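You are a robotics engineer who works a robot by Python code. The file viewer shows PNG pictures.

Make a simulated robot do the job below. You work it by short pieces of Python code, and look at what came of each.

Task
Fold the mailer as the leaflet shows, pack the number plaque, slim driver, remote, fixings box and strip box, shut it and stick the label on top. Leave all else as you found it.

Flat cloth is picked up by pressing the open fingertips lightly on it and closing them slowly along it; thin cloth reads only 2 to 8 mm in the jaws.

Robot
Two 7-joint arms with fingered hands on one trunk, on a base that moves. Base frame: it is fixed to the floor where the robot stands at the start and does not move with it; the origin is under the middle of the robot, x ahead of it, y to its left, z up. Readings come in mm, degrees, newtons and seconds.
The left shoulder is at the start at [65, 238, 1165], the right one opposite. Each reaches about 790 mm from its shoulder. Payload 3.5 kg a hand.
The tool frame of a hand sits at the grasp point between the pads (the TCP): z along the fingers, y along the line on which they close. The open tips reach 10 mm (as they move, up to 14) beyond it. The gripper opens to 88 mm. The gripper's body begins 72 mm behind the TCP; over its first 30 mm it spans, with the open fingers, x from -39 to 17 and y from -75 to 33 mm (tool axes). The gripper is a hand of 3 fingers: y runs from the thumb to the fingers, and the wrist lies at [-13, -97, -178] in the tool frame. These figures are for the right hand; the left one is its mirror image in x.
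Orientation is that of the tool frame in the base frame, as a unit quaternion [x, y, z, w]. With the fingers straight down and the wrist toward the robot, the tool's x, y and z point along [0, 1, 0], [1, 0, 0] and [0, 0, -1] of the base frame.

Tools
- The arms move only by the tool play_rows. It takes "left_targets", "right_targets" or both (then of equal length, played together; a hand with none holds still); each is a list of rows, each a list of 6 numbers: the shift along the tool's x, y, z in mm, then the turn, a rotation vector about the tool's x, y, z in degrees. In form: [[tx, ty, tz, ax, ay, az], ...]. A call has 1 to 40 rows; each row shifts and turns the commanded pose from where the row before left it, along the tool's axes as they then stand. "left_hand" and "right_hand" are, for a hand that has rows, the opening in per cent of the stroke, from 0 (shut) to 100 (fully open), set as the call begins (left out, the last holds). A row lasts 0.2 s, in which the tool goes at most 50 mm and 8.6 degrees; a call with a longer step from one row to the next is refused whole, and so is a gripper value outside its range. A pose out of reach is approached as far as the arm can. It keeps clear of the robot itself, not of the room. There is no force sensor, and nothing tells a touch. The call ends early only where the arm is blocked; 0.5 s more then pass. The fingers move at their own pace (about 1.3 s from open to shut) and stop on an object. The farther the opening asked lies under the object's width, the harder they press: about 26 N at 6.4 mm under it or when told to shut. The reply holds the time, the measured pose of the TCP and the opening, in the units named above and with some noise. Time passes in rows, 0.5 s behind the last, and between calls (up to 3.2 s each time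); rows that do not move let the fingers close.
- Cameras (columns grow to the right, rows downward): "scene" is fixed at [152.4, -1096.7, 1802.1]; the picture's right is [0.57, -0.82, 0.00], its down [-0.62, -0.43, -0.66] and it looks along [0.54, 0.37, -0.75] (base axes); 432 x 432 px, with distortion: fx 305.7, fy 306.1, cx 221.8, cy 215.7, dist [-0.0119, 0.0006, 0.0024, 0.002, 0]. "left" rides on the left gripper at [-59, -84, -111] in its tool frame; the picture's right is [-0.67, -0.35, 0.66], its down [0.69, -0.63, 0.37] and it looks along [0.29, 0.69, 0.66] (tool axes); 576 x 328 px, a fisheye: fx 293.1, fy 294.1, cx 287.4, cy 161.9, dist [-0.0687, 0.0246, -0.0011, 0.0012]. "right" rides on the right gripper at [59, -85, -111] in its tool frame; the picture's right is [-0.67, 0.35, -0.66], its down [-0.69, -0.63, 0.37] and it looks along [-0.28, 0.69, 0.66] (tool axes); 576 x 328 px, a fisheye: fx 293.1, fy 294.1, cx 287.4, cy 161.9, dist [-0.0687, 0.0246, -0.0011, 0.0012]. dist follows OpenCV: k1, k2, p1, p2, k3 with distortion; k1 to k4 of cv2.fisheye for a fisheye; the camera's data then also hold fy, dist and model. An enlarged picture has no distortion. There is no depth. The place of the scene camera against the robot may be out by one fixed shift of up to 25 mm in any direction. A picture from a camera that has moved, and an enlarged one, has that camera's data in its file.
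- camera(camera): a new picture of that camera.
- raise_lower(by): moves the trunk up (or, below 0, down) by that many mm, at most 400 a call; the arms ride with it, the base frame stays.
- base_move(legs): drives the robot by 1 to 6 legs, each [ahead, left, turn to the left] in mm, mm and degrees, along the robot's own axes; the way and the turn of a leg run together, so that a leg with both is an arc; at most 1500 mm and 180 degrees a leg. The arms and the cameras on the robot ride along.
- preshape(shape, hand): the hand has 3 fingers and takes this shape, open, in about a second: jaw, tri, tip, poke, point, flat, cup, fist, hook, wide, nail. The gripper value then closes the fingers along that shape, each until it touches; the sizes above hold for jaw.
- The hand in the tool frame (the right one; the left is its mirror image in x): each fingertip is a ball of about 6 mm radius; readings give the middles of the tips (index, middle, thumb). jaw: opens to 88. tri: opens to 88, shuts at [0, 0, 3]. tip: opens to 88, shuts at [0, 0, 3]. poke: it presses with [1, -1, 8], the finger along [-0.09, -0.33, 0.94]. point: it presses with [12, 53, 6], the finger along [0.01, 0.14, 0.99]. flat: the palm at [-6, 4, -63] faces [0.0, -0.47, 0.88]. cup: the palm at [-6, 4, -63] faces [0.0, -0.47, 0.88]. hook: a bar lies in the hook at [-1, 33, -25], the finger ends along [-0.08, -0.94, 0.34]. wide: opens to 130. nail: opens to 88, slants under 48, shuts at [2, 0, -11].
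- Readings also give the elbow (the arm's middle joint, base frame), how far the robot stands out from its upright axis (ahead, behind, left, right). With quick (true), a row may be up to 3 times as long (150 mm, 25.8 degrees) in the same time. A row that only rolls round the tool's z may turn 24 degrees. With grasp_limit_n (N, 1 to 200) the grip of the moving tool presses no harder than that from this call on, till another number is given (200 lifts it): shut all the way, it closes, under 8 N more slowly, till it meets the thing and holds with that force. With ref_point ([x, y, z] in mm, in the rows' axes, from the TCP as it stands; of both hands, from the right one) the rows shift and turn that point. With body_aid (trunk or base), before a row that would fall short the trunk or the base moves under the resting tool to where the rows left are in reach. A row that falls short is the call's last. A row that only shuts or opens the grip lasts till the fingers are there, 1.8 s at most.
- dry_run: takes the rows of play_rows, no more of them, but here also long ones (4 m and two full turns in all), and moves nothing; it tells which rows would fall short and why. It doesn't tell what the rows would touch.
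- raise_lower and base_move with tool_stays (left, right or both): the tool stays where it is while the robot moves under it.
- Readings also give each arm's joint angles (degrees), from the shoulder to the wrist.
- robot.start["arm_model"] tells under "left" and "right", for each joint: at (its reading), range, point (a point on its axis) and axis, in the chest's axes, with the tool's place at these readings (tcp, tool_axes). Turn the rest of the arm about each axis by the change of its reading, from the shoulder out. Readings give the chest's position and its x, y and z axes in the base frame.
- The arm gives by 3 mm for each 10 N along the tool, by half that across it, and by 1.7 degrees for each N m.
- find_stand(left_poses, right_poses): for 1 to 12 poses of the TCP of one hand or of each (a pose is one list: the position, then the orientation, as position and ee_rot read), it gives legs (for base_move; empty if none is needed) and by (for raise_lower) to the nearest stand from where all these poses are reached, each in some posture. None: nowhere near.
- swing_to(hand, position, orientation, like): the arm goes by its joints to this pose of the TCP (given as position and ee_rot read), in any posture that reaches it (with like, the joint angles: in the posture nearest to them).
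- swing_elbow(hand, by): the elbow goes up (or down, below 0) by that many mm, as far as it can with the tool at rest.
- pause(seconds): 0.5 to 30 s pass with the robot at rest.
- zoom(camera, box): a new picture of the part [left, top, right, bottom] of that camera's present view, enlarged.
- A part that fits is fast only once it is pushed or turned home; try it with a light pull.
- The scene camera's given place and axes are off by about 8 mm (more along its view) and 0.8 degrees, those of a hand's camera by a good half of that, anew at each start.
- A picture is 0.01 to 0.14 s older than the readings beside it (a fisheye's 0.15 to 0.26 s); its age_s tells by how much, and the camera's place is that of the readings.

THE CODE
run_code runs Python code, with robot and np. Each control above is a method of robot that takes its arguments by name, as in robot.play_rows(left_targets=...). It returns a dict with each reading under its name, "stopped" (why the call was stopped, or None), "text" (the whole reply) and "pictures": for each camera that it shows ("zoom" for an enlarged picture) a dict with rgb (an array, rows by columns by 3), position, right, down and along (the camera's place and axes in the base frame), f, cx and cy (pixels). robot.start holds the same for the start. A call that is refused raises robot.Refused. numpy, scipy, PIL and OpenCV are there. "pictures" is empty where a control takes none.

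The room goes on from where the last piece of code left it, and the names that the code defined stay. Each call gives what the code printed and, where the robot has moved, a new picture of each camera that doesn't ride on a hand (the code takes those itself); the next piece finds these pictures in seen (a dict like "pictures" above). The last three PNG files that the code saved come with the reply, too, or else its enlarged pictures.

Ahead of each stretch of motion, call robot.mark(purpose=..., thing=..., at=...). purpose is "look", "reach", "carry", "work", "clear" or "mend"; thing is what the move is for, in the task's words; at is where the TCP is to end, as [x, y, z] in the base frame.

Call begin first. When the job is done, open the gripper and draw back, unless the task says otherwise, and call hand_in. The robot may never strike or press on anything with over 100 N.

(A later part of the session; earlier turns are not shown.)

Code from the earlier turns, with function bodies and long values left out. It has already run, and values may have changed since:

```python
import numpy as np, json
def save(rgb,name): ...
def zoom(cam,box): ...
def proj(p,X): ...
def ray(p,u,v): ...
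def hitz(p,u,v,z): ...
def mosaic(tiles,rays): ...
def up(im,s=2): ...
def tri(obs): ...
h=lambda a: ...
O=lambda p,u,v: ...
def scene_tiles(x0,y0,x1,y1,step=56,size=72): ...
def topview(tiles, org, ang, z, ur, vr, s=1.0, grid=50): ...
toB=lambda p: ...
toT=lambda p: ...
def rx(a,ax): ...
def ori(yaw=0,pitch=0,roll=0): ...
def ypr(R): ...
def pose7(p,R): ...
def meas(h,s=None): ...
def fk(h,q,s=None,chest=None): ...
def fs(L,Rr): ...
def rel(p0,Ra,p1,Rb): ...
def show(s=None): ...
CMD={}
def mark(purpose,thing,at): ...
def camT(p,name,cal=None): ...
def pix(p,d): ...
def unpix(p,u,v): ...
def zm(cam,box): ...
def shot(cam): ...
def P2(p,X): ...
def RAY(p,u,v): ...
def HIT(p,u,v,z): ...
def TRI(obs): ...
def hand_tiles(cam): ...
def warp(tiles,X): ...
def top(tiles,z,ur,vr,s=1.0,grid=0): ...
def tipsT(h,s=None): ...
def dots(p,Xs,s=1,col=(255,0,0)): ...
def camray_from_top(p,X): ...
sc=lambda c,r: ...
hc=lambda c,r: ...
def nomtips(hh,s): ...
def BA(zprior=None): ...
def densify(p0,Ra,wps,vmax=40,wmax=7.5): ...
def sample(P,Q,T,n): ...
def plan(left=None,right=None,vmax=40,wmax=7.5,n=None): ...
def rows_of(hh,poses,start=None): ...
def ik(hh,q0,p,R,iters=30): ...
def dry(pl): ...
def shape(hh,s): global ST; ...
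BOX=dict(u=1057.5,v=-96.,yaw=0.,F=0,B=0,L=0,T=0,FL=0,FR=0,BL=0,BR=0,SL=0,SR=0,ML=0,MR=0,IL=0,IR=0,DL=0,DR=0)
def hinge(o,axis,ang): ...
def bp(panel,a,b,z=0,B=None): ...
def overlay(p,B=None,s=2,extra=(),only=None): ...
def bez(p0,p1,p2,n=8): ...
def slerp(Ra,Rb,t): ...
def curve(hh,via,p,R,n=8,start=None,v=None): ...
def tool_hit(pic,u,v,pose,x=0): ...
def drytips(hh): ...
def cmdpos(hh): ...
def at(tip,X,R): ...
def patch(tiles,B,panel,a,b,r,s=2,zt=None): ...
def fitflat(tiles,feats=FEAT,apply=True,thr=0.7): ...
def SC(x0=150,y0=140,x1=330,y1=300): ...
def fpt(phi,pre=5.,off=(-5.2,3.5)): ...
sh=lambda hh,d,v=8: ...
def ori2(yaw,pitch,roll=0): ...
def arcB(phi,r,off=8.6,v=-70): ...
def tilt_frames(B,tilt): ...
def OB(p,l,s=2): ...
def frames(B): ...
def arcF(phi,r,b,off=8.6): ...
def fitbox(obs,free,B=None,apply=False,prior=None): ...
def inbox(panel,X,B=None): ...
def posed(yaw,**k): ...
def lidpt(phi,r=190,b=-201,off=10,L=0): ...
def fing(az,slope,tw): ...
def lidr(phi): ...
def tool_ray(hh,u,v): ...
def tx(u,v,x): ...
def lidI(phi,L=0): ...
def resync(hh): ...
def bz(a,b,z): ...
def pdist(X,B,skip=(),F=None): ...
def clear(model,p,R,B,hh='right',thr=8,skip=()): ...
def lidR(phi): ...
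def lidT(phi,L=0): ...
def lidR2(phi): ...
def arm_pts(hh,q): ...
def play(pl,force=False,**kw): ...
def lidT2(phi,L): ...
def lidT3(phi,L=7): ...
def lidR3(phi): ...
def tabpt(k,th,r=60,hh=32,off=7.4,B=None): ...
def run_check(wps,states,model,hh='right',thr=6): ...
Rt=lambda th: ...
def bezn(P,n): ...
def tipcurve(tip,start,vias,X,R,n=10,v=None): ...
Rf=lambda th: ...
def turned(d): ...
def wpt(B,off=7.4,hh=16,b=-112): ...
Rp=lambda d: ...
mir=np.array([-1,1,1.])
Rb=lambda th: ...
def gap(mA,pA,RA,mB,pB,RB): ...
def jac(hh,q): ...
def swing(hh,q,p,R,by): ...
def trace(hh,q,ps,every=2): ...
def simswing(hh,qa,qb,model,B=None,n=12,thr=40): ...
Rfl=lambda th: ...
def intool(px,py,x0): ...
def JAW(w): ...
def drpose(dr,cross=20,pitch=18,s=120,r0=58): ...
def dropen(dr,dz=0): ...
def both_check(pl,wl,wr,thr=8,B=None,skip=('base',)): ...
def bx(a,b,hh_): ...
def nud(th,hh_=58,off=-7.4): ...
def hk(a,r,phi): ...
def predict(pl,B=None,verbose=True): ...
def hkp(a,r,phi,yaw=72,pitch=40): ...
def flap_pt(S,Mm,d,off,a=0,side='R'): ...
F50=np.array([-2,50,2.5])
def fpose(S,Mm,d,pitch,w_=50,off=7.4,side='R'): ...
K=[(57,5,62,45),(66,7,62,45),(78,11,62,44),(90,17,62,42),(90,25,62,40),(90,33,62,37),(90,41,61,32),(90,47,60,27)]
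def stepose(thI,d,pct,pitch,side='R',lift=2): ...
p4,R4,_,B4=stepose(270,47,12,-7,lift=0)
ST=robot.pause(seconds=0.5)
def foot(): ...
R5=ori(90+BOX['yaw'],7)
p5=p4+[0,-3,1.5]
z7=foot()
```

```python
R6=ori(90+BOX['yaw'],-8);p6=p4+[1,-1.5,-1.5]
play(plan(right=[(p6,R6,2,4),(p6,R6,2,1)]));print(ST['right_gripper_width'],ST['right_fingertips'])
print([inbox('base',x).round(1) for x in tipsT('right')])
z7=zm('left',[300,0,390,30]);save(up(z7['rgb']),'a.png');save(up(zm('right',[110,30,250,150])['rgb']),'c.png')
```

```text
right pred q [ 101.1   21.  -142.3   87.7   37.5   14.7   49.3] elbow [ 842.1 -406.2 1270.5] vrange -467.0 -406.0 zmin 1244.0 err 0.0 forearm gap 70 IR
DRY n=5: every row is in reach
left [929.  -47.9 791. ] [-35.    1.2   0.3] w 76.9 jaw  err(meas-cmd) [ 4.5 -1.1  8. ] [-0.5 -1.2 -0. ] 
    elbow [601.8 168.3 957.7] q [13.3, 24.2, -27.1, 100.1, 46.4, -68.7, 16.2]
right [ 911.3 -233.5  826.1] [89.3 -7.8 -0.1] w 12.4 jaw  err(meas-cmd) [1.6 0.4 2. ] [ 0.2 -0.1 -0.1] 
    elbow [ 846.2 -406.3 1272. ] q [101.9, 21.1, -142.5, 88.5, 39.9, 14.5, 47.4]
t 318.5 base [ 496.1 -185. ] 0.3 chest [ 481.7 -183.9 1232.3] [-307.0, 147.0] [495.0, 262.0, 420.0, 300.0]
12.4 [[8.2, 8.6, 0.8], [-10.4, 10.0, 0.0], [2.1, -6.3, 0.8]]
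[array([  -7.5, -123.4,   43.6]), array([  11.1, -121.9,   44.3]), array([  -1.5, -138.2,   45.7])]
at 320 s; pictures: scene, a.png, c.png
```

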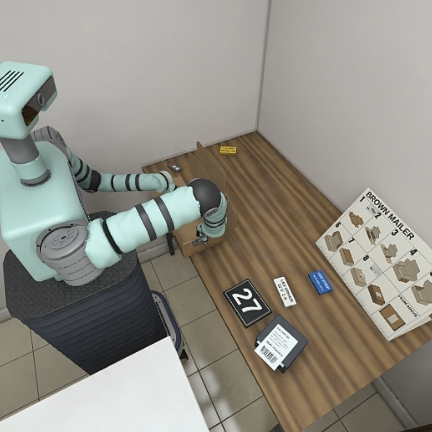

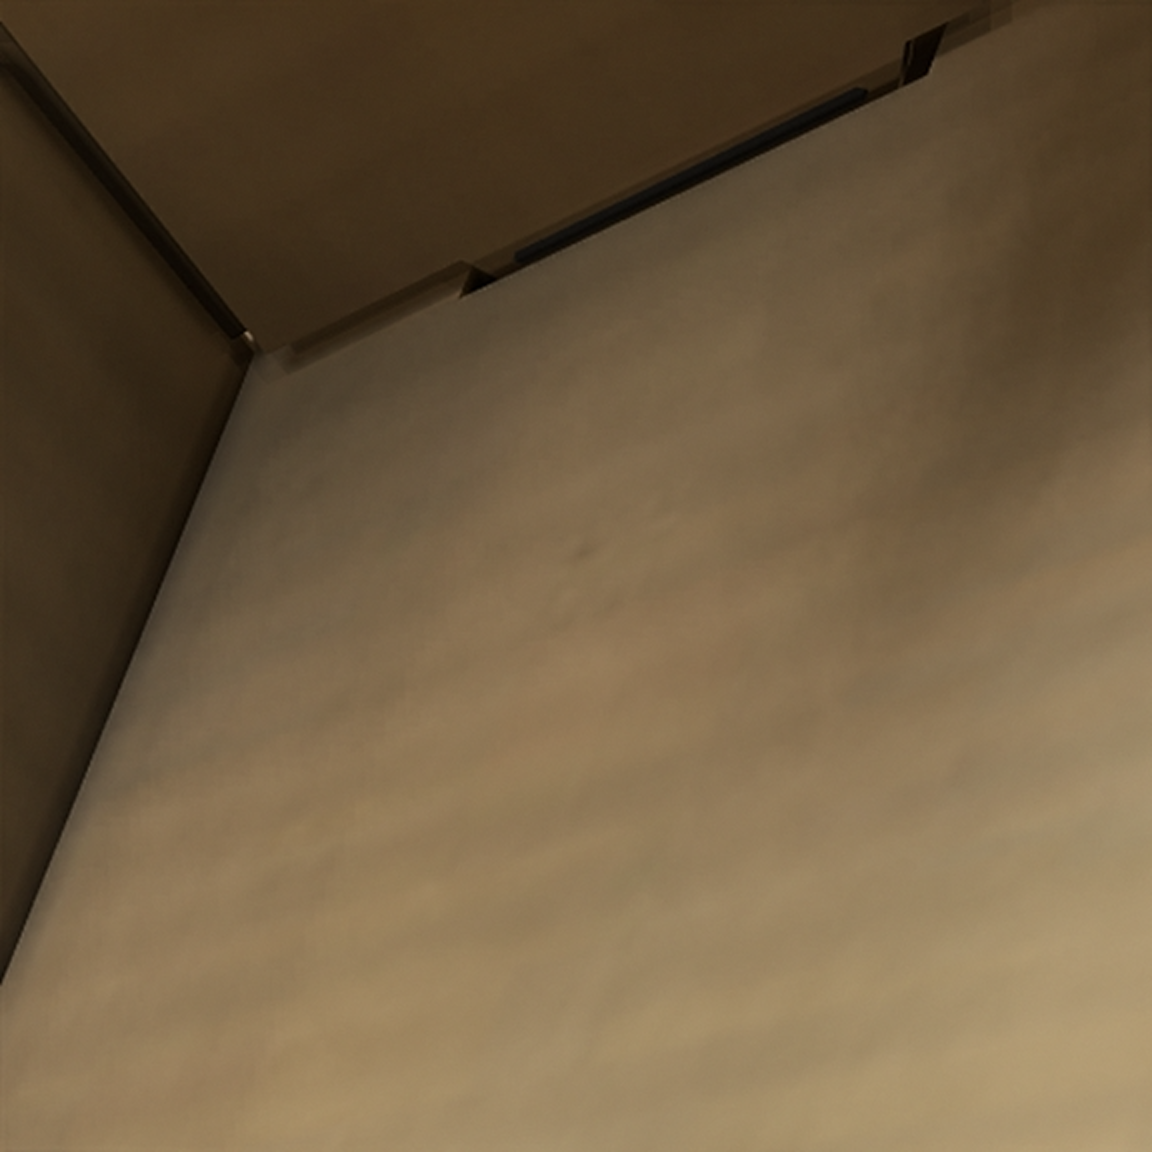

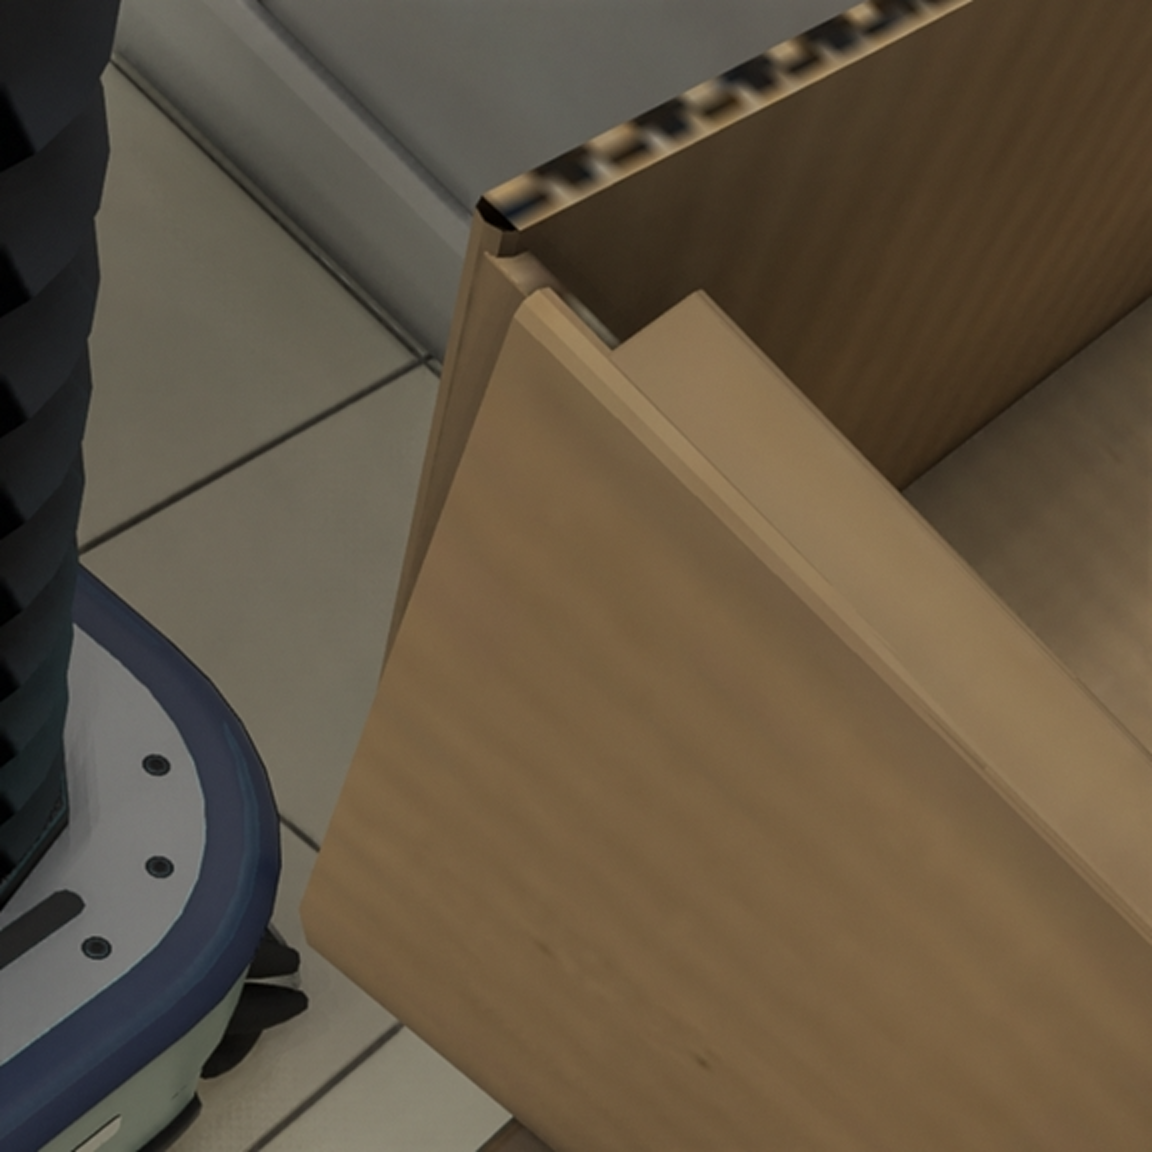

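```python
R7=ori(90+BOX['yaw'],-2);p7=p4+[1,-1,1]
play(plan(right=[(p7,R7,2,3)]),right_hand=34);print(ST['right_gripper_width'],ST['right_fingertips'])
z7=zm('left',[300,0,390,30]);save(up(z7['rgb']),'a.png');save(up(zm('right',[110,30,250,150])['rgb']),'c.png')
r=shot('right');BOX.update(SR=90,MR=90,IR=90,FR=90,BR=90,F=87,B=88);save(overlay(r),'b.png')
```

```text
right pred q [  97.3   26.3 -138.4   88.2   39.8   16.8   40.1] elbow [ 841.8 -436.7 1259.7] vrange -437.0 -415.0 zmin 1260.0 err 0.0 forearm gap 73 IR
DRY n=3: every row is in reach
left [929.2 -47.8 790.9] [-35.2   1.4   0.4] w 76.8 jaw  err(meas-cmd) [ 4.7 -1.   7.9] [-0.5 -1.3 -0.2] 
    elbow [601.8 168.3 957.7] q [13.3, 24.2, -27.1, 100.2, 46.4, -68.6, 16.0]
right [ 910.6 -234.   825.8] [89.5 -2.1  0. ] w 29.8 jaw  err(meas-cmd) [ 1.  -0.6 -0.8] [-0.1  0.   0.1] 
    elbow [ 842.3 -439.9 1257.7] q [97.5, 27.0, -137.7, 89.2, 38.0, 15.5, 42.1]
t 323.3 base [ 496.1 -185. ] 0.3 chest [ 482.1 -183.6 1232.3] [-307.0, 147.0] [495.0, 262.0, 421.0, 323.0]
29.8 [[5.2, 21.4, 2.7], [-9.8, 21.5, 3.3], [0.1, -21.9, 3.3]]
at 325 s; pictures: scene, a.png, c.png, b.png
```

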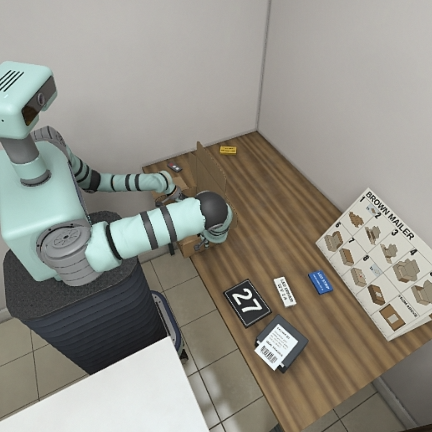

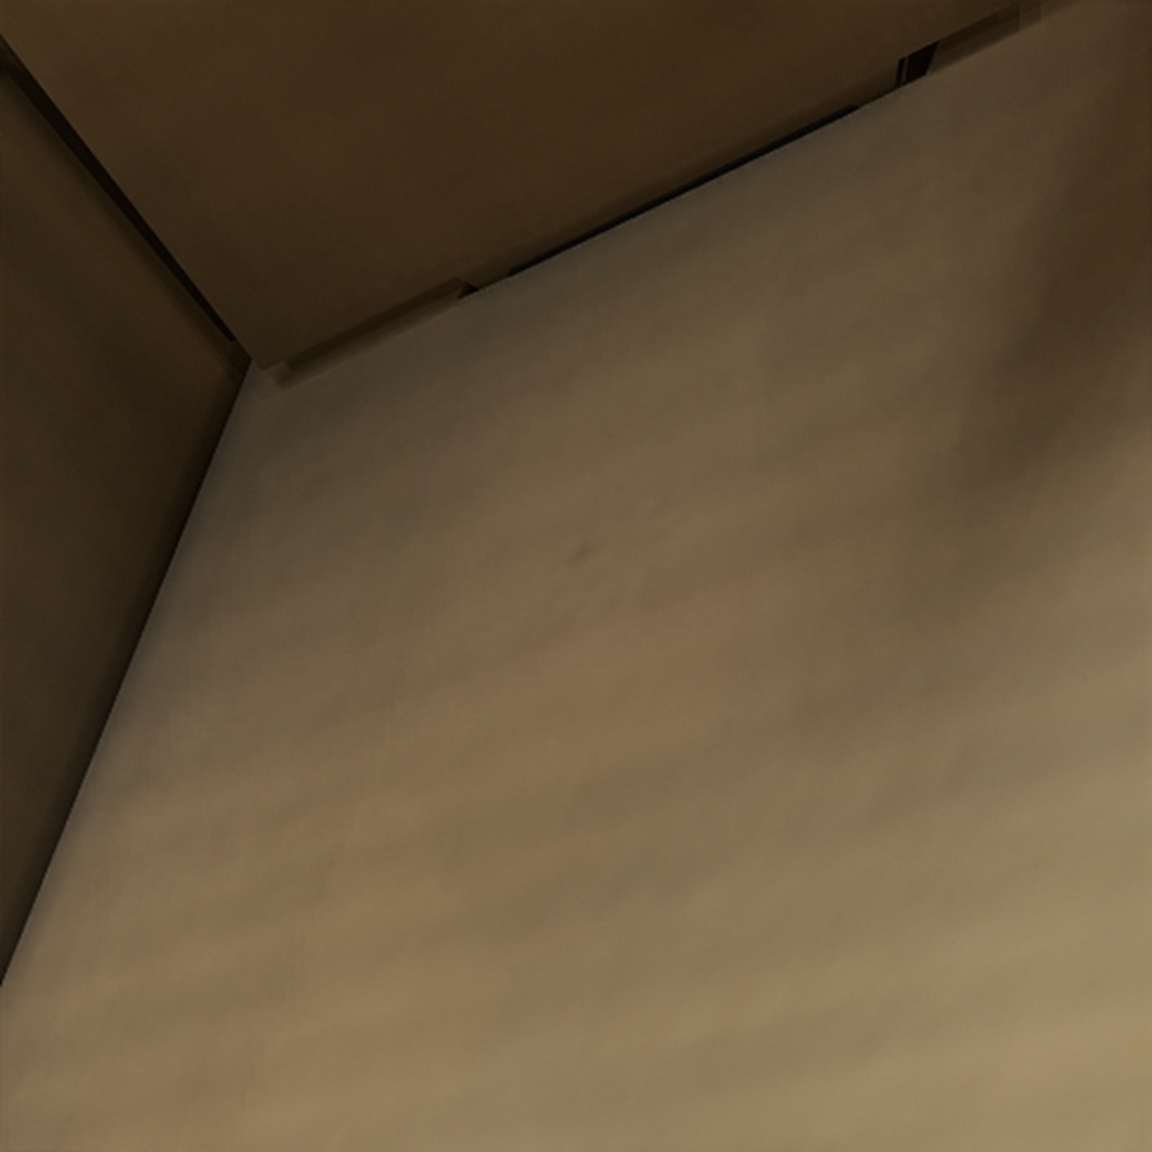

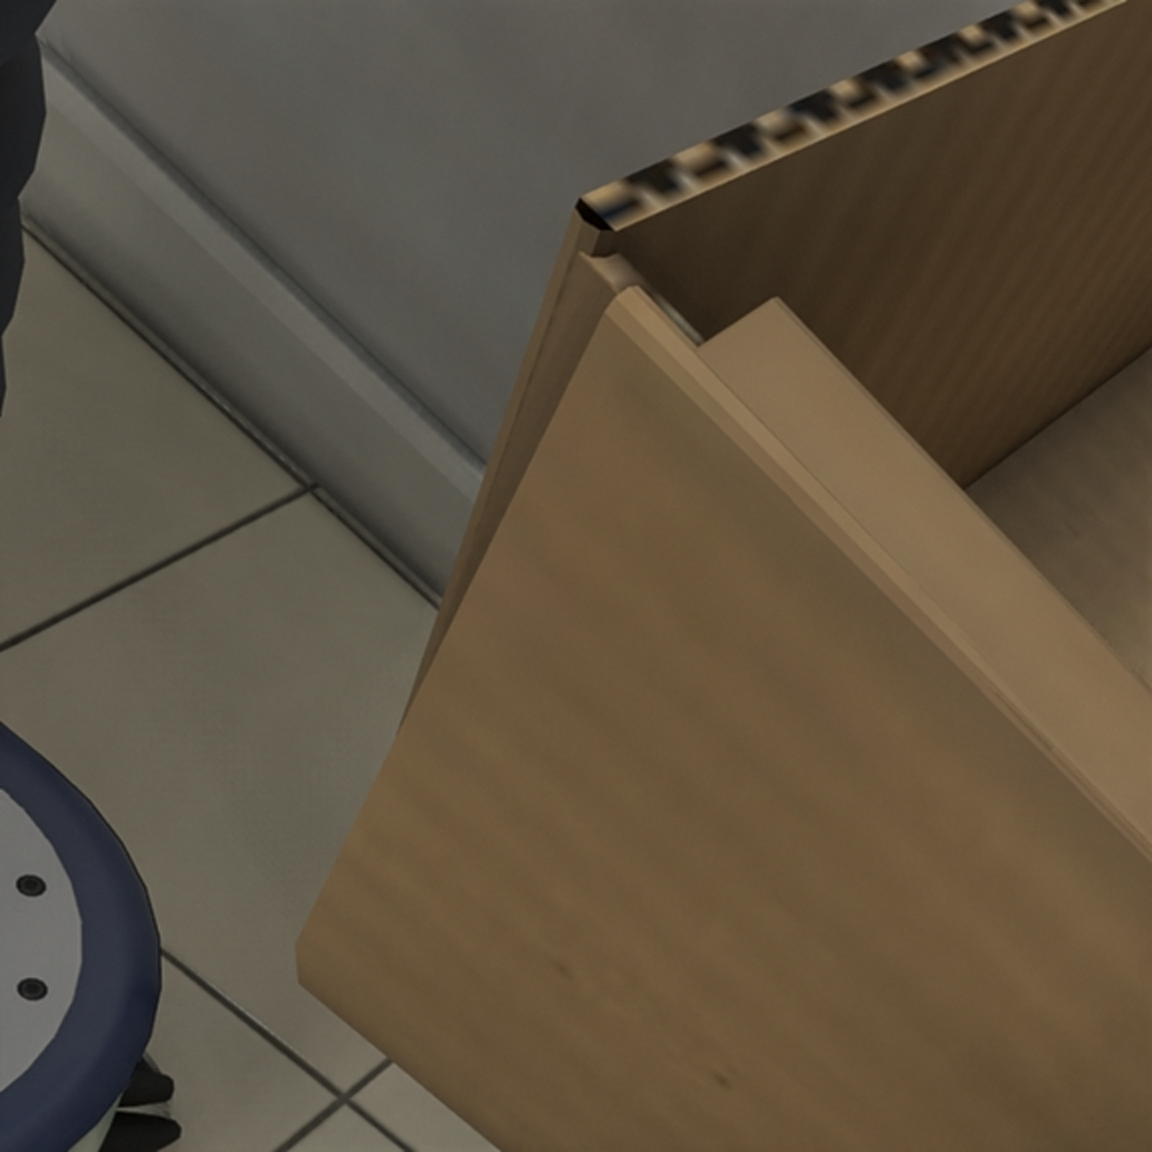

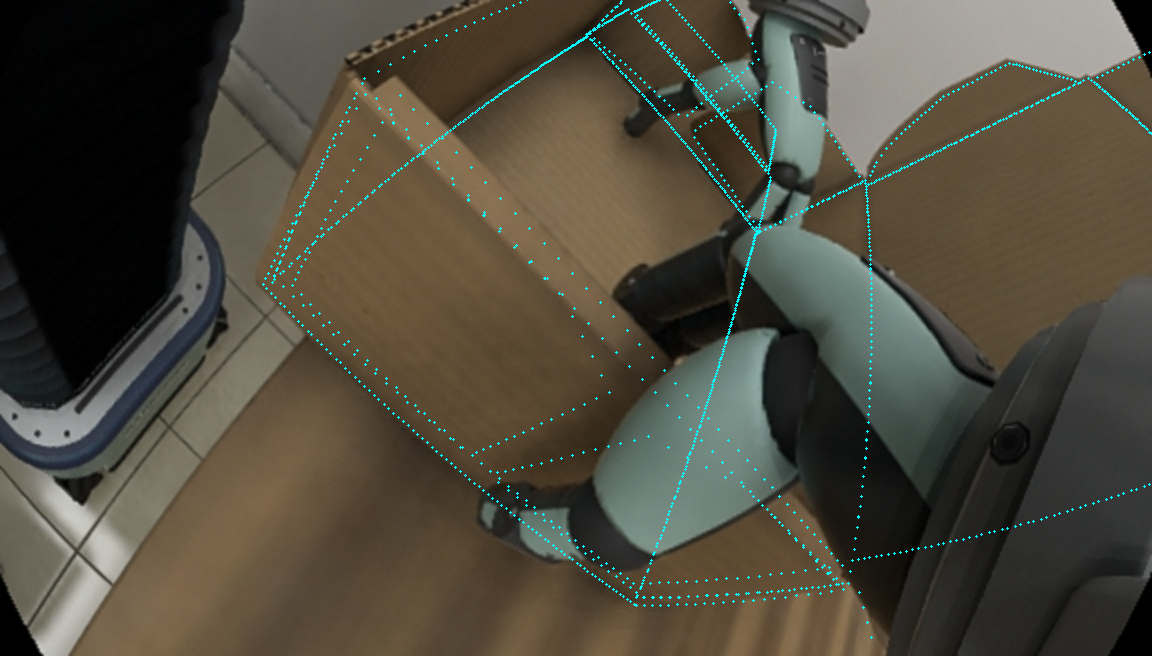

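```python
w=28;TL_=np.array([0,-w-.5,2])
SH=np.array([-6,-160,0.]);Bs=dict(BOX,u=BOX['u']+SH[0],v=BOX['v']+SH[1])
pL,RL=CMD['left']
p8=p7+[0,1.5,0]
RkL=ori(-72,40)
XpreL=bp('base',-79,133.5+201,-13.5,Bs)
l1=[(pL+[0,0,20],RL,14),(pL+[-6,6,112],RL,30)]
l2=tipcurve(TL_,l1[-1][:2],[[870,60,905],XpreL+[-10,8,75]],XpreL+[-4,2,32],RkL,n=10,v=30)
pl1=plan(left=l1,right=[(p8,R7)]);predict(pl1)
q=trace('left',ST['left_joint angles'],l1,9)
for by in(0,-30,-60):
    qq=swing('left',q,*l1[-1][:2],by);print('by',by,fk('left',qq)[0][3].round());trace('left',qq,l2+[(at(TL_,XpreL,RkL),RkL)],5)
```

```text
left pred q [ 18.1  27.9 -22.4 115.9  59.9 -92.8  31.6] elbow [627.  183.  975.4] vrange 165.0 183.0 zmin 960.0 err 0.001 forearm gap 58 F
right pred q [  97.    26.6 -137.7   88.2   37.8   16.2   42. ] elbow [ 842.1 -438.2 1258.4] vrange -439.0 -438.0 zmin 1258.0 err 0.0 forearm gap 78 DR
l 0 [924. -47. 803.] el [606. 166. 961.] wr [852.  19. 981.] [ 14.  24. -27. 102.  48. -73.  19.] 0.0
l 1 [918. -41. 895.] el [626. 181. 974.] wr [ 846.   25. 1073.] [ 18.  27. -22. 116.  60. -93.  31.] 0.0
by 0 [626. 181. 974.]
l 0 [909. -19. 898.] el [602. 206. 979.] wr [ 834.   62. 1069.] [ 13.  32. -18. 118.  65. -86.  22.] 0.0
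l 5 [855.  46. 868.] el [502. 248. 995.] wr [784. 192. 990.] [ -6.  39.  -5. 110. 104. -63. -40.] 0.0
l 10 [837.  54. 787.] el [525. 208. 968.] wr [790. 237. 861.] [ -1.  30.  -4.  78. 137. -86. -79.] 0.0
by -30 [606. 120. 947.]
l 0 [909. -19. 898.] el [587. 143. 947.] wr [ 834.   62. 1069.] [ 10.  18.  -8. 118.  64. -98.  15.] 0.0
l 5 [855.  46. 868.] el [499. 185. 956.] wr [784. 192. 990.] [ -6.  24.   6. 110. 102. -82. -36.] 0.0
l 10 [837.  54. 787.] el [525. 171. 950.] wr [790. 237. 861.] [ -1.  21.   7.  78. 130. -98. -71.] 0.0
by -60 [595.  57. 937.]
l 0 [909. -19. 898.] el [581.  77. 935.] wr [ 834.   62. 1069.] [   9.    4.    1.  118.   62. -108.    7.] 0.0
l 5 [855.  46. 868.] el [509. 128. 936.] wr [784. 192. 990.] [ -3.  12.  16. 110. 100. -98. -33.] 0.0
l 10 [837.  54. 787.] el [534. 134. 938.] wr [790. 237. 861.] [   1.   13.   19.   78.  125. -110.  -65.] 0.0
at 325 s; pictures: none, as the robot has not moved
```

```python
mark('carry','mailer, slid away from the room wall',p8+SH)
play(pl1,right_hand=0,left_hand=50,grasp_limit_n=16,quiet=True);print(ST['right_gripper_width'])
play(plan(left=l2,right=[(p8+SH*0.08,R7,8),(p8+SH*0.92,R7,20),(p8+SH,R7,8)]))
BOX.update(Bs)
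s=shot('scene');r=shot('right');l=shot('left');z=zm('scene',[150,150,310,310])
save(overlay(r),'a.png');save(overlay(l),'b.png');save(overlay(z),'c.png')
```

```text
left pred q [ 18.1  27.9 -22.4 115.9  59.9 -92.8  31.6] elbow [627.  183.  975.4] vrange 165.0 183.0 zmin 960.0 err 0.001 forearm gap 58 F
right pred q [  97.    26.6 -137.7   88.2   37.8   16.2   42. ] elbow [ 842.1 -438.2 1258.4] vrange -439.0 -438.0 zmin 1258.0 err 0.0 forearm gap 78 DR
DRY n=5: every row is in reach
6.5
left pred q [ -4.3  33.5  -3.8  87.1 137.5 -82.9 -74.3] elbow [511.6 223.8 975.6] vrange 205.0 252.0 zmin 976.0 err 0.0 forearm gap 118 IL
right pred q [  93.8   47.6 -143.9   92.5   22.6   27.3   32.9] elbow [ 815.9 -547.2 1269.3] vrange -547.0 -447.0 zmin 1259.0 err 0.001 forearm gap 81 DR
DRY n=10: every row is in reach
left [832.9  56.4 818.2] [-72.1  39.9   0.2] w 44.3 jaw  err(meas-cmd) [ 0.4  0.4 -0.7] [ 0.2 -0.1  0.1] 
    elbow [508.8 216.7 972.7] q [-4.5, 32.1, -2.2, 87.1, 136.6, -84.4, -73.6]
right [ 903.1 -392.   827.4] [89.5 -2.2  0.2] w 6.5 jaw  err(meas-cmd) [-0.5 -0.1  0.8] [-0.2  0.2  0.1] 
    elbow [ 808.  -559.4 1266.4] q [92.4, 49.8, -140.4, 93.1, 13.9, 25.4, 40.7]
t 330.4 base [ 496.1 -185. ] 0.3 chest [ 484.2 -183.7 1233.2] [-307.0, 147.0] [479.0, 262.0, 476.0, 450.0]
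at 330 s; pictures: scene, a.png, b.png, c.png
```

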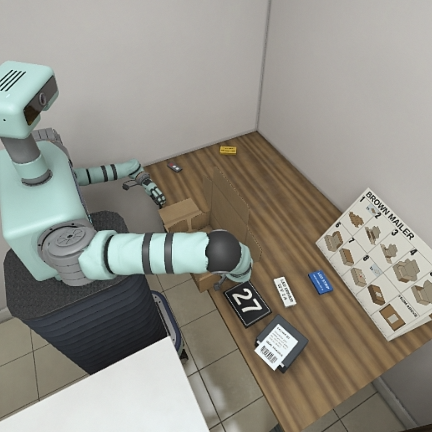

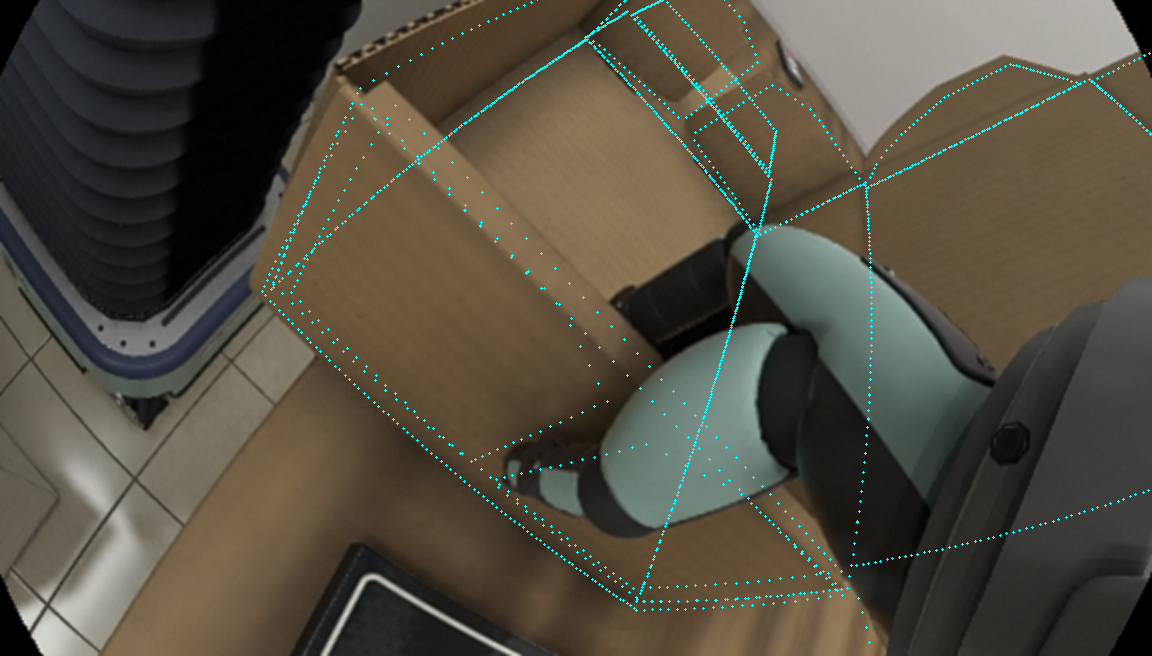

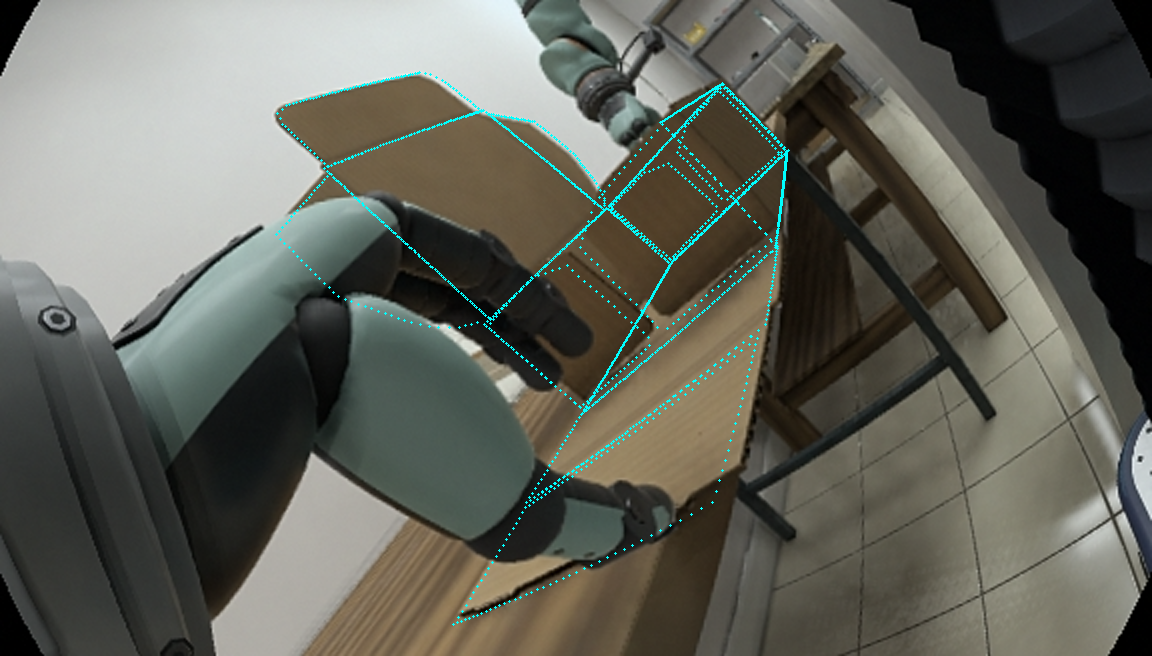

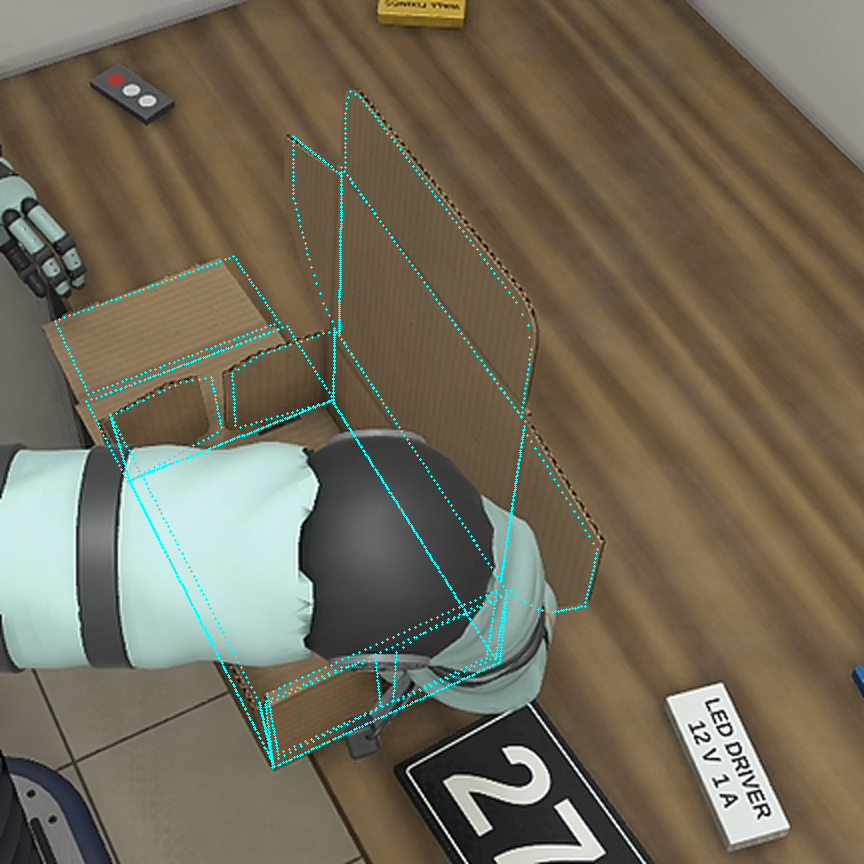

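```python
fitbox(OB(z,[(42,325,'IL',-81,314.5),(224,257,'IL',81,314.5),(76,405,'SL',-88,221.5),(272,768,'SR',-88,-133.5)])+OB(l,[(743,466,'IL',-81,314.5),(461,613,'IL',81,314.5)]),['u','v','yaw'],apply=True)
BOX.update(F=85,B=87.5)
Rh=ori(45,0);Hr=bp('base',14,-50,0);Hr[2]=783
pR,RR=CMD['right']
r1=[(pR+[0,0,10],RR,8),(pR+[0,0,66],RR,24)]
r2=tipcurve([0,0,0],r1[-1][:2],[Hr+[0,0,125]],Hr+[0,0,25],Rh,n=8,v=22)+[(Hr+[0,0,12],Rh,13),(Hr,Rh,6)]
run_check(r2[:8],[{}]*8,JAW(50),thr=10);print(clear(JAW(50),Hr+[0,0,7],Rh,BOX,thr=20,skip=('base',)))
q=trace('right',ST['right_joint angles'],r1,9)
for by in(0,-120,-200):
    qq=swing('right',q,*r1[-1][:2],by);print('by',by,fk('right',qq)[0][3].round(),qq.round());trace('right',qq,r2,5)
```

```text
{'u': 901.7, 'v': -262.2, 'yaw': 0.6} res [1.2 2.5 1.3 3.  2.8 3.6]
{} T-IR 6-
cam-F 20+, cam2-F 16+, flange-IR 17-, I-table 2, M-table 2, T-table 2, Md-B 20+, Mp-B 19+
r 0 [ 904. -392.  837.] el [ 808. -559. 1273.] wr [ 915. -483. 1018.] [  93.   50. -141.   93.   14.   26.   41.] 0.0
r 1 [ 904. -392.  893.] el [ 797. -563. 1323.] wr [ 916. -483. 1074.] [ 103.   54. -144.  100.   10.   27.   46.] 0.0
by 0 [ 797. -563. 1323.] [ 103.   54. -144.  100.   10.   27.   46.]
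r 0 [ 907. -373.  895.] el [ 800. -558. 1324.] wr [ 909. -465. 1075.] [ 104.   53. -143.  103.   18.   21.   48.] 0.0
r 5 [ 915. -317.  851.] el [ 789. -591. 1230.] wr [ 872. -403. 1029.] [  80.   56. -113.  107.   37.  -18.   60.] 0.0
r 9 [ 916. -312.  783.] el [ 768. -592. 1145.] wr [ 857. -390.  961.] [  62.   50. -100.   99.   28.  -29.   70.] 0.0
by -120 [ 726. -655. 1204.] [ 62.  69. -83. 102. -79.  48. 105.]
r 0 [ 907. -373.  895.] el [ 731. -650. 1205.] wr [ 909. -465. 1075.] [ 63.  68. -84. 104. -83.  43. 118.] 0.0
r 5 [ 915. -317.  851.] el [ 709. -628. 1102.] wr [ 872. -403. 1029.] [  42.   54.  -63.  107. -136.   49.  172.] 0.0
r 9 [ 916. -312.  783.] el [ 659. -590. 1018.] wr [ 856. -390.  961.] [  25.   41.  -49.   99. -155.   54.  172.] 0.0
by -200 [ 691. -655. 1125.] [  40.   61.  -50.  101. -103.   70.  104.]
r 0 [ 907. -373.  895.] el [ 693. -650. 1119.] wr [ 909. -465. 1075.] [  39.   60.  -50.  103. -107.   67.  115.] 0.0
r 5 [ 915. -317.  851.] el [ 684. -618. 1062.] wr [ 872. -403. 1029.] [  33.   49.  -49.  107. -140.   59.  161.] 0.0
r 9 [ 916. -312.  783.] el [ 652. -585. 1010.] wr [ 856. -390.  961.] [  24.   39.  -46.   99. -155.   55.  169.] 0.0
at 330 s; pictures: none, as the robot has not moved
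```

```python
r2=tipcurve([0,0,0],r1[-1][:2],[Hr+[0,6,150]],Hr+[0,0,25],Rh,n=8,v=22)+[(Hr+[0,0,12],Rh,13),(Hr,Rh,6)]
run_check(r2[:8],[{}]*8,JAW(50),thr=10)
XpreL=bp('base',-76,133.5+200,-13.5);print(XpreL,bp('IL',-81,314.5))
mark('reach','base of the mailer, to hold it down',Hr)
play(plan(right=[(pR,RR,8,1)]+r1+r2,left=[(at(TL_,XpreL,RkL),RkL)]),right_hand=100,grasp_limit_n=200)
s=shot('scene');r=shot('right');l=shot('left');z=zm('scene',[150,150,310,310])
p,R=meas('left');print(p+R@TL_,tipsT('left'))
save(overlay(r),'a.png');save(overlay(l),'b.png');save(overlay(z),'c.png')
```

```text
[822.2  70.4 767. ] [817.4  51.4 780.5]
left pred q [ -2.9  29.2  -3.2  79.8 136.2 -86.2 -78.4] elbow [516.7 204.1 966.2] vrange 204.0 217.0 zmin 966.0 err 0.0 forearm gap 174 IL
right pred q [  62.6   50.3 -101.3   99.3   26.9  -28.6   71.8] elbow [ 770.8 -590.3 1147.6] vrange -596.0 -557.0 zmin 1148.0 err 0.0 forearm gap 82 DR
DRY n=15: every row is in reach
left [830.5  50.4 788.3] [-72.2  39.9   0.4] w 44.3 jaw  err(meas-cmd) [ 1.9 -0.5  1.4] [ 0.2 -0.3  0.1] 
    elbow [516.6 199.  966.1] q [-3.3, 29.1, -2.7, 80.7, 135.9, -86.1, -78.0]
right [ 916.2 -311.3  790.9] [45.1  1.2 -0.3] w 80.9 jaw  err(meas-cmd) [-0.1  0.8  7.9] [ 0.7 -1.   0.1] 
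    elbow [ 778.2 -590.6 1163.6] q [67.2, 50.6, -106.6, 101.5, 19.3, -28.2, 82.5]
t 334.3 base [ 496.1 -185. ] 0.3 chest [ 481.7 -183.9 1231.9] [-307.0, 147.0] [478.0, 262.0, 468.0, 483.0]
[824.2  70.  768.5] [[833.3  26.2 803.7]
 [846.1  30.7 804.8]
 [824.   70.  767.9]]
at 335 s; pictures: scene, a.png, b.png, c.png
```

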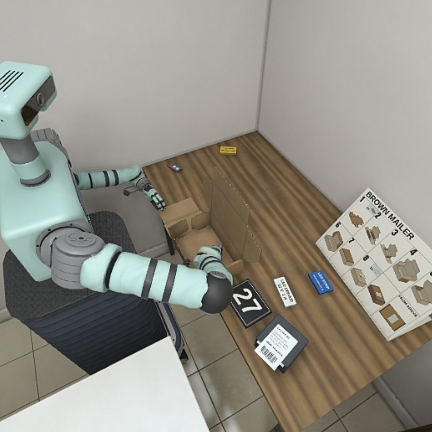

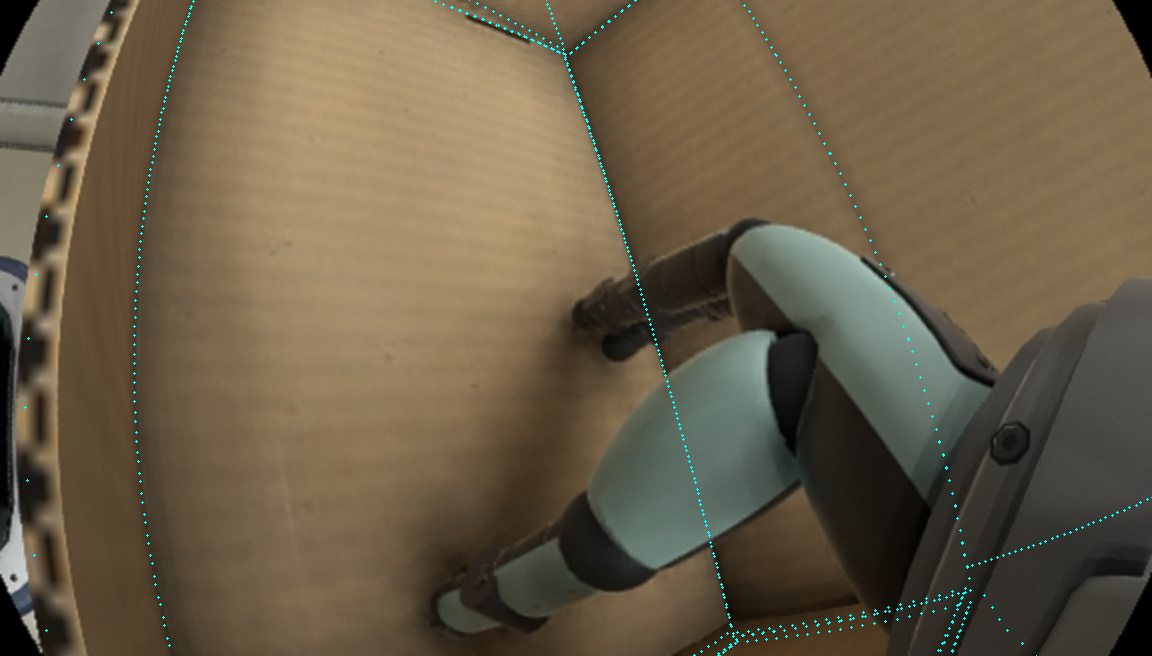

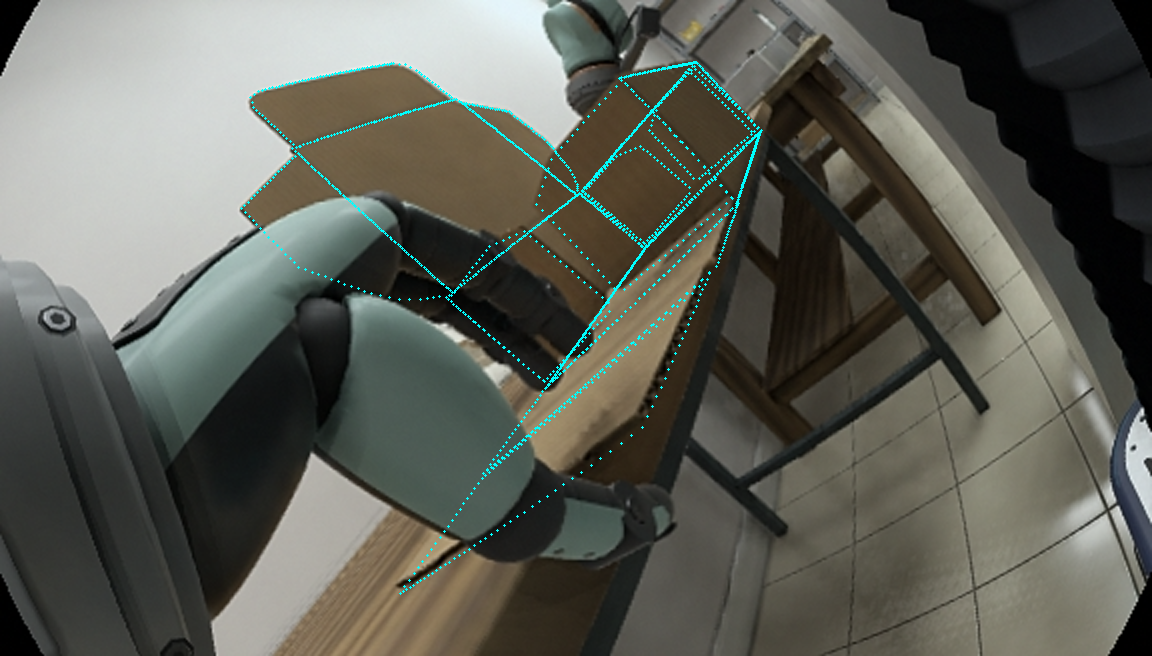

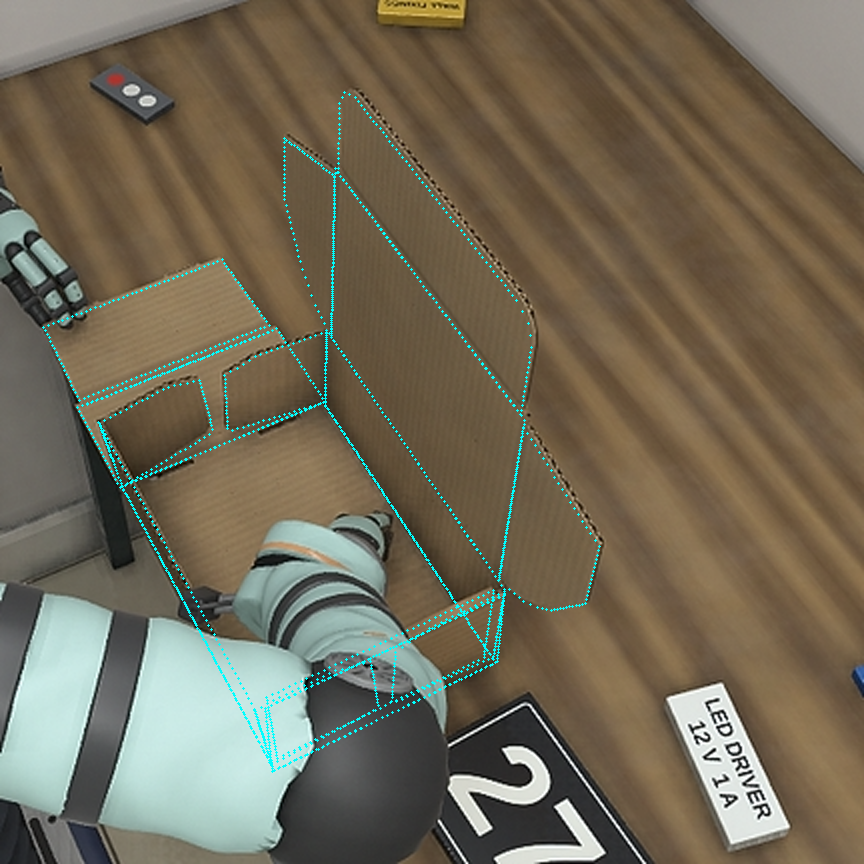

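```python
def hkL(a,r,phi,yaw=72,pitch=40):
    R=ori(-yaw,pitch);return at(TL_,bp('base',a,133.5+r*np.cos(np.radians(phi)),r*np.sin(np.radians(phi))),R),R
s1=[(at(TL_,bp('base',-75,133.5+174,-13.5),RkL),RkL,10),hkL(-74,173,-1)+(8,),hkL(-72,171,4)+(10,),hkL(-66,168,11,74)+(14,),hkL(-58,165,19,76)+(18,),hkL(-50,162,27,78)+(20,)]
s2=[hkL(a,r_,ph,yw)+(24,) for a,r_,ph,yw in((-42,160,36,80),(-34,158,46,82),(-26,157,56,84),(-20,156,66,86),(-15,155,76,87),(-12,154,86,88),(-10,153,95,89),(-10,151,102,89))]
ret=[hkL(-10,r_,ph,89,pt)+(26,) for r_,ph,pt in((155,88,41),(158,74,43))]
R45L=ori(-89,45);F50L=F50*mir
pendL=at(F50L,bp('base',0,252,178),R45L)
ret+=[(bp('base',-6,203,165),R45L,30),(pendL,R45L,26)]
st2=[fpose(57,5,64,45,off=20,side='L')+(26,)]+[fpose(*k,side='L')+(18,) for k in K]
fin=[stepose(*k,side='L')[:2] for k in((208,57,73,13),(233,52,47,3),(256,48,26,-4))]
trace('left',ST['left_joint angles'],s1+s2+ret+st2+fin,3)
print(min(gap(JAW(50),x[0],x[1],JAW(50),*CMD['right'])[0] for x in s2+st2+fin))
```

```text
l 0 [830.  25. 787.] el [514. 192. 959.] wr [784. 208. 861.] [ -3.  27.  -4.  82. 132. -83. -77.] 0.0
l 3 [838.  16. 832.] el [518. 208. 967.] wr [798. 200. 906.] [ -2.  30.  -5.  91. 132. -81. -69.] 0.0
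l 6 [860. -20. 894.] el [558. 220. 977.] wr [840. 168. 968.] [  5.  34.  -9.  98. 131. -80. -58.] 0.0
l 9 [881. -86. 943.] el [614. 205. 982.] wr [ 881.  103. 1017.] [ 16.  32. -16. 101. 127. -78. -49.] 0.0
l 12 [ 891. -163.  953.] el [652. 163. 977.] wr [ 900.   26. 1027.] [ 23.  25. -23.  98. 118. -74. -45.] 0.0
l 15 [ 890. -105.  953.] el [634. 192. 983.] wr [ 900.   88. 1017.] [ 19.  30. -18.  97. 130. -80. -50.] 0.0
l 18 [897.   3. 878.] el [626. 214. 992.] wr [908. 197. 935.] [ 18.  34. -14.  74. 149. -98. -66.] 0.0
l 21 [898. -76. 903.] el [632. 192. 982.] wr [908. 117. 963.] [ 19.  30. -18.  85. 137. -85. -61.] 0.0
l 24 [ 898. -144.  878.] el [648. 158. 973.] wr [909.  40. 962.] [ 22.  24. -25.  86. 121. -76. -58.] 0.0
l 27 [ 899. -150.  848.] el [686. 165. 998.] wr [910. -16. 999.] [ 31.  27. -38.  91.  98. -73. -35.] 0.0
l 29 [ 898. -137.  830.] el [ 715.  159. 1017.] wr [ 910.  -52. 1015.] [ 37.  28. -47.  91.  88. -80. -19.] 0.0
72.24202899379803
at 335 s; pictures: none, as the robot has not moved
```

```python
mark('work','left side wall of the mailer',s2[-1][0])
play(plan(left=s1+s2),quiet=True)
z0=zm('scene',[150,150,310,310]);save(overlay(z0,dict(BOX,SL=90,ML=18,IL=18,FL=90,BL=90)),'a.png')
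mark('reach','left inner side wall of the mailer',pendL)
play(plan(left=ret),left_hand=100)
l=shot('left');z=zm('scene',[150,150,310,310])
B=dict(BOX,SL=57,ML=5,IL=5)
save(overlay(l,B),'b.png');save(overlay(z,B),'c.png')
```

```text
left pred q [ 23.5  22.2 -24.4  97.  115.9 -72.9 -45.1] elbow [655.3 150.2 974.2] vrange 150.0 220.0 zmin 959.0 err 0.001 forearm gap 126 DL
DRY n=19: every row is in reach
left pred q [ 17.   38.9 -10.4  80.7 152.5 -98.7 -59.4] elbow [ 619.9  236.8 1007.7] vrange 168.0 237.0 zmin 980.0 err 0.0 forearm gap 142 DL
DRY n=8: every row is in reach
left [896.5  27.5 925.5] [-88.7  45.2  -0. ] w 79.1 jaw  err(meas-cmd) [0.1 0.7 0.6] [-0.2  0.   0.3] 
    elbow [ 618.5  237.  1009. ] q [16.2, 39.3, -9.9, 82.1, 152.6, -97.8, -59.4]
right [ 916.5 -310.9  790.9] [44.8  1.1 -0.5] w 77.4 jaw  err(meas-cmd) [0.3 1.2 7.9] [ 0.4 -1.1 -0.2] 
    elbow [ 784.2 -587.7 1164.2] q [67.2, 50.7, -106.4, 101.8, 19.5, -28.9, 82.9]
t 341.9 base [ 496.1 -185. ] 0.3 chest [ 481.8 -182.4 1232. ] [-307.0, 147.0] [478.0, 262.0, 493.0, 483.0]
at 342 s; pictures: scene, a.png, b.png, c.png
```

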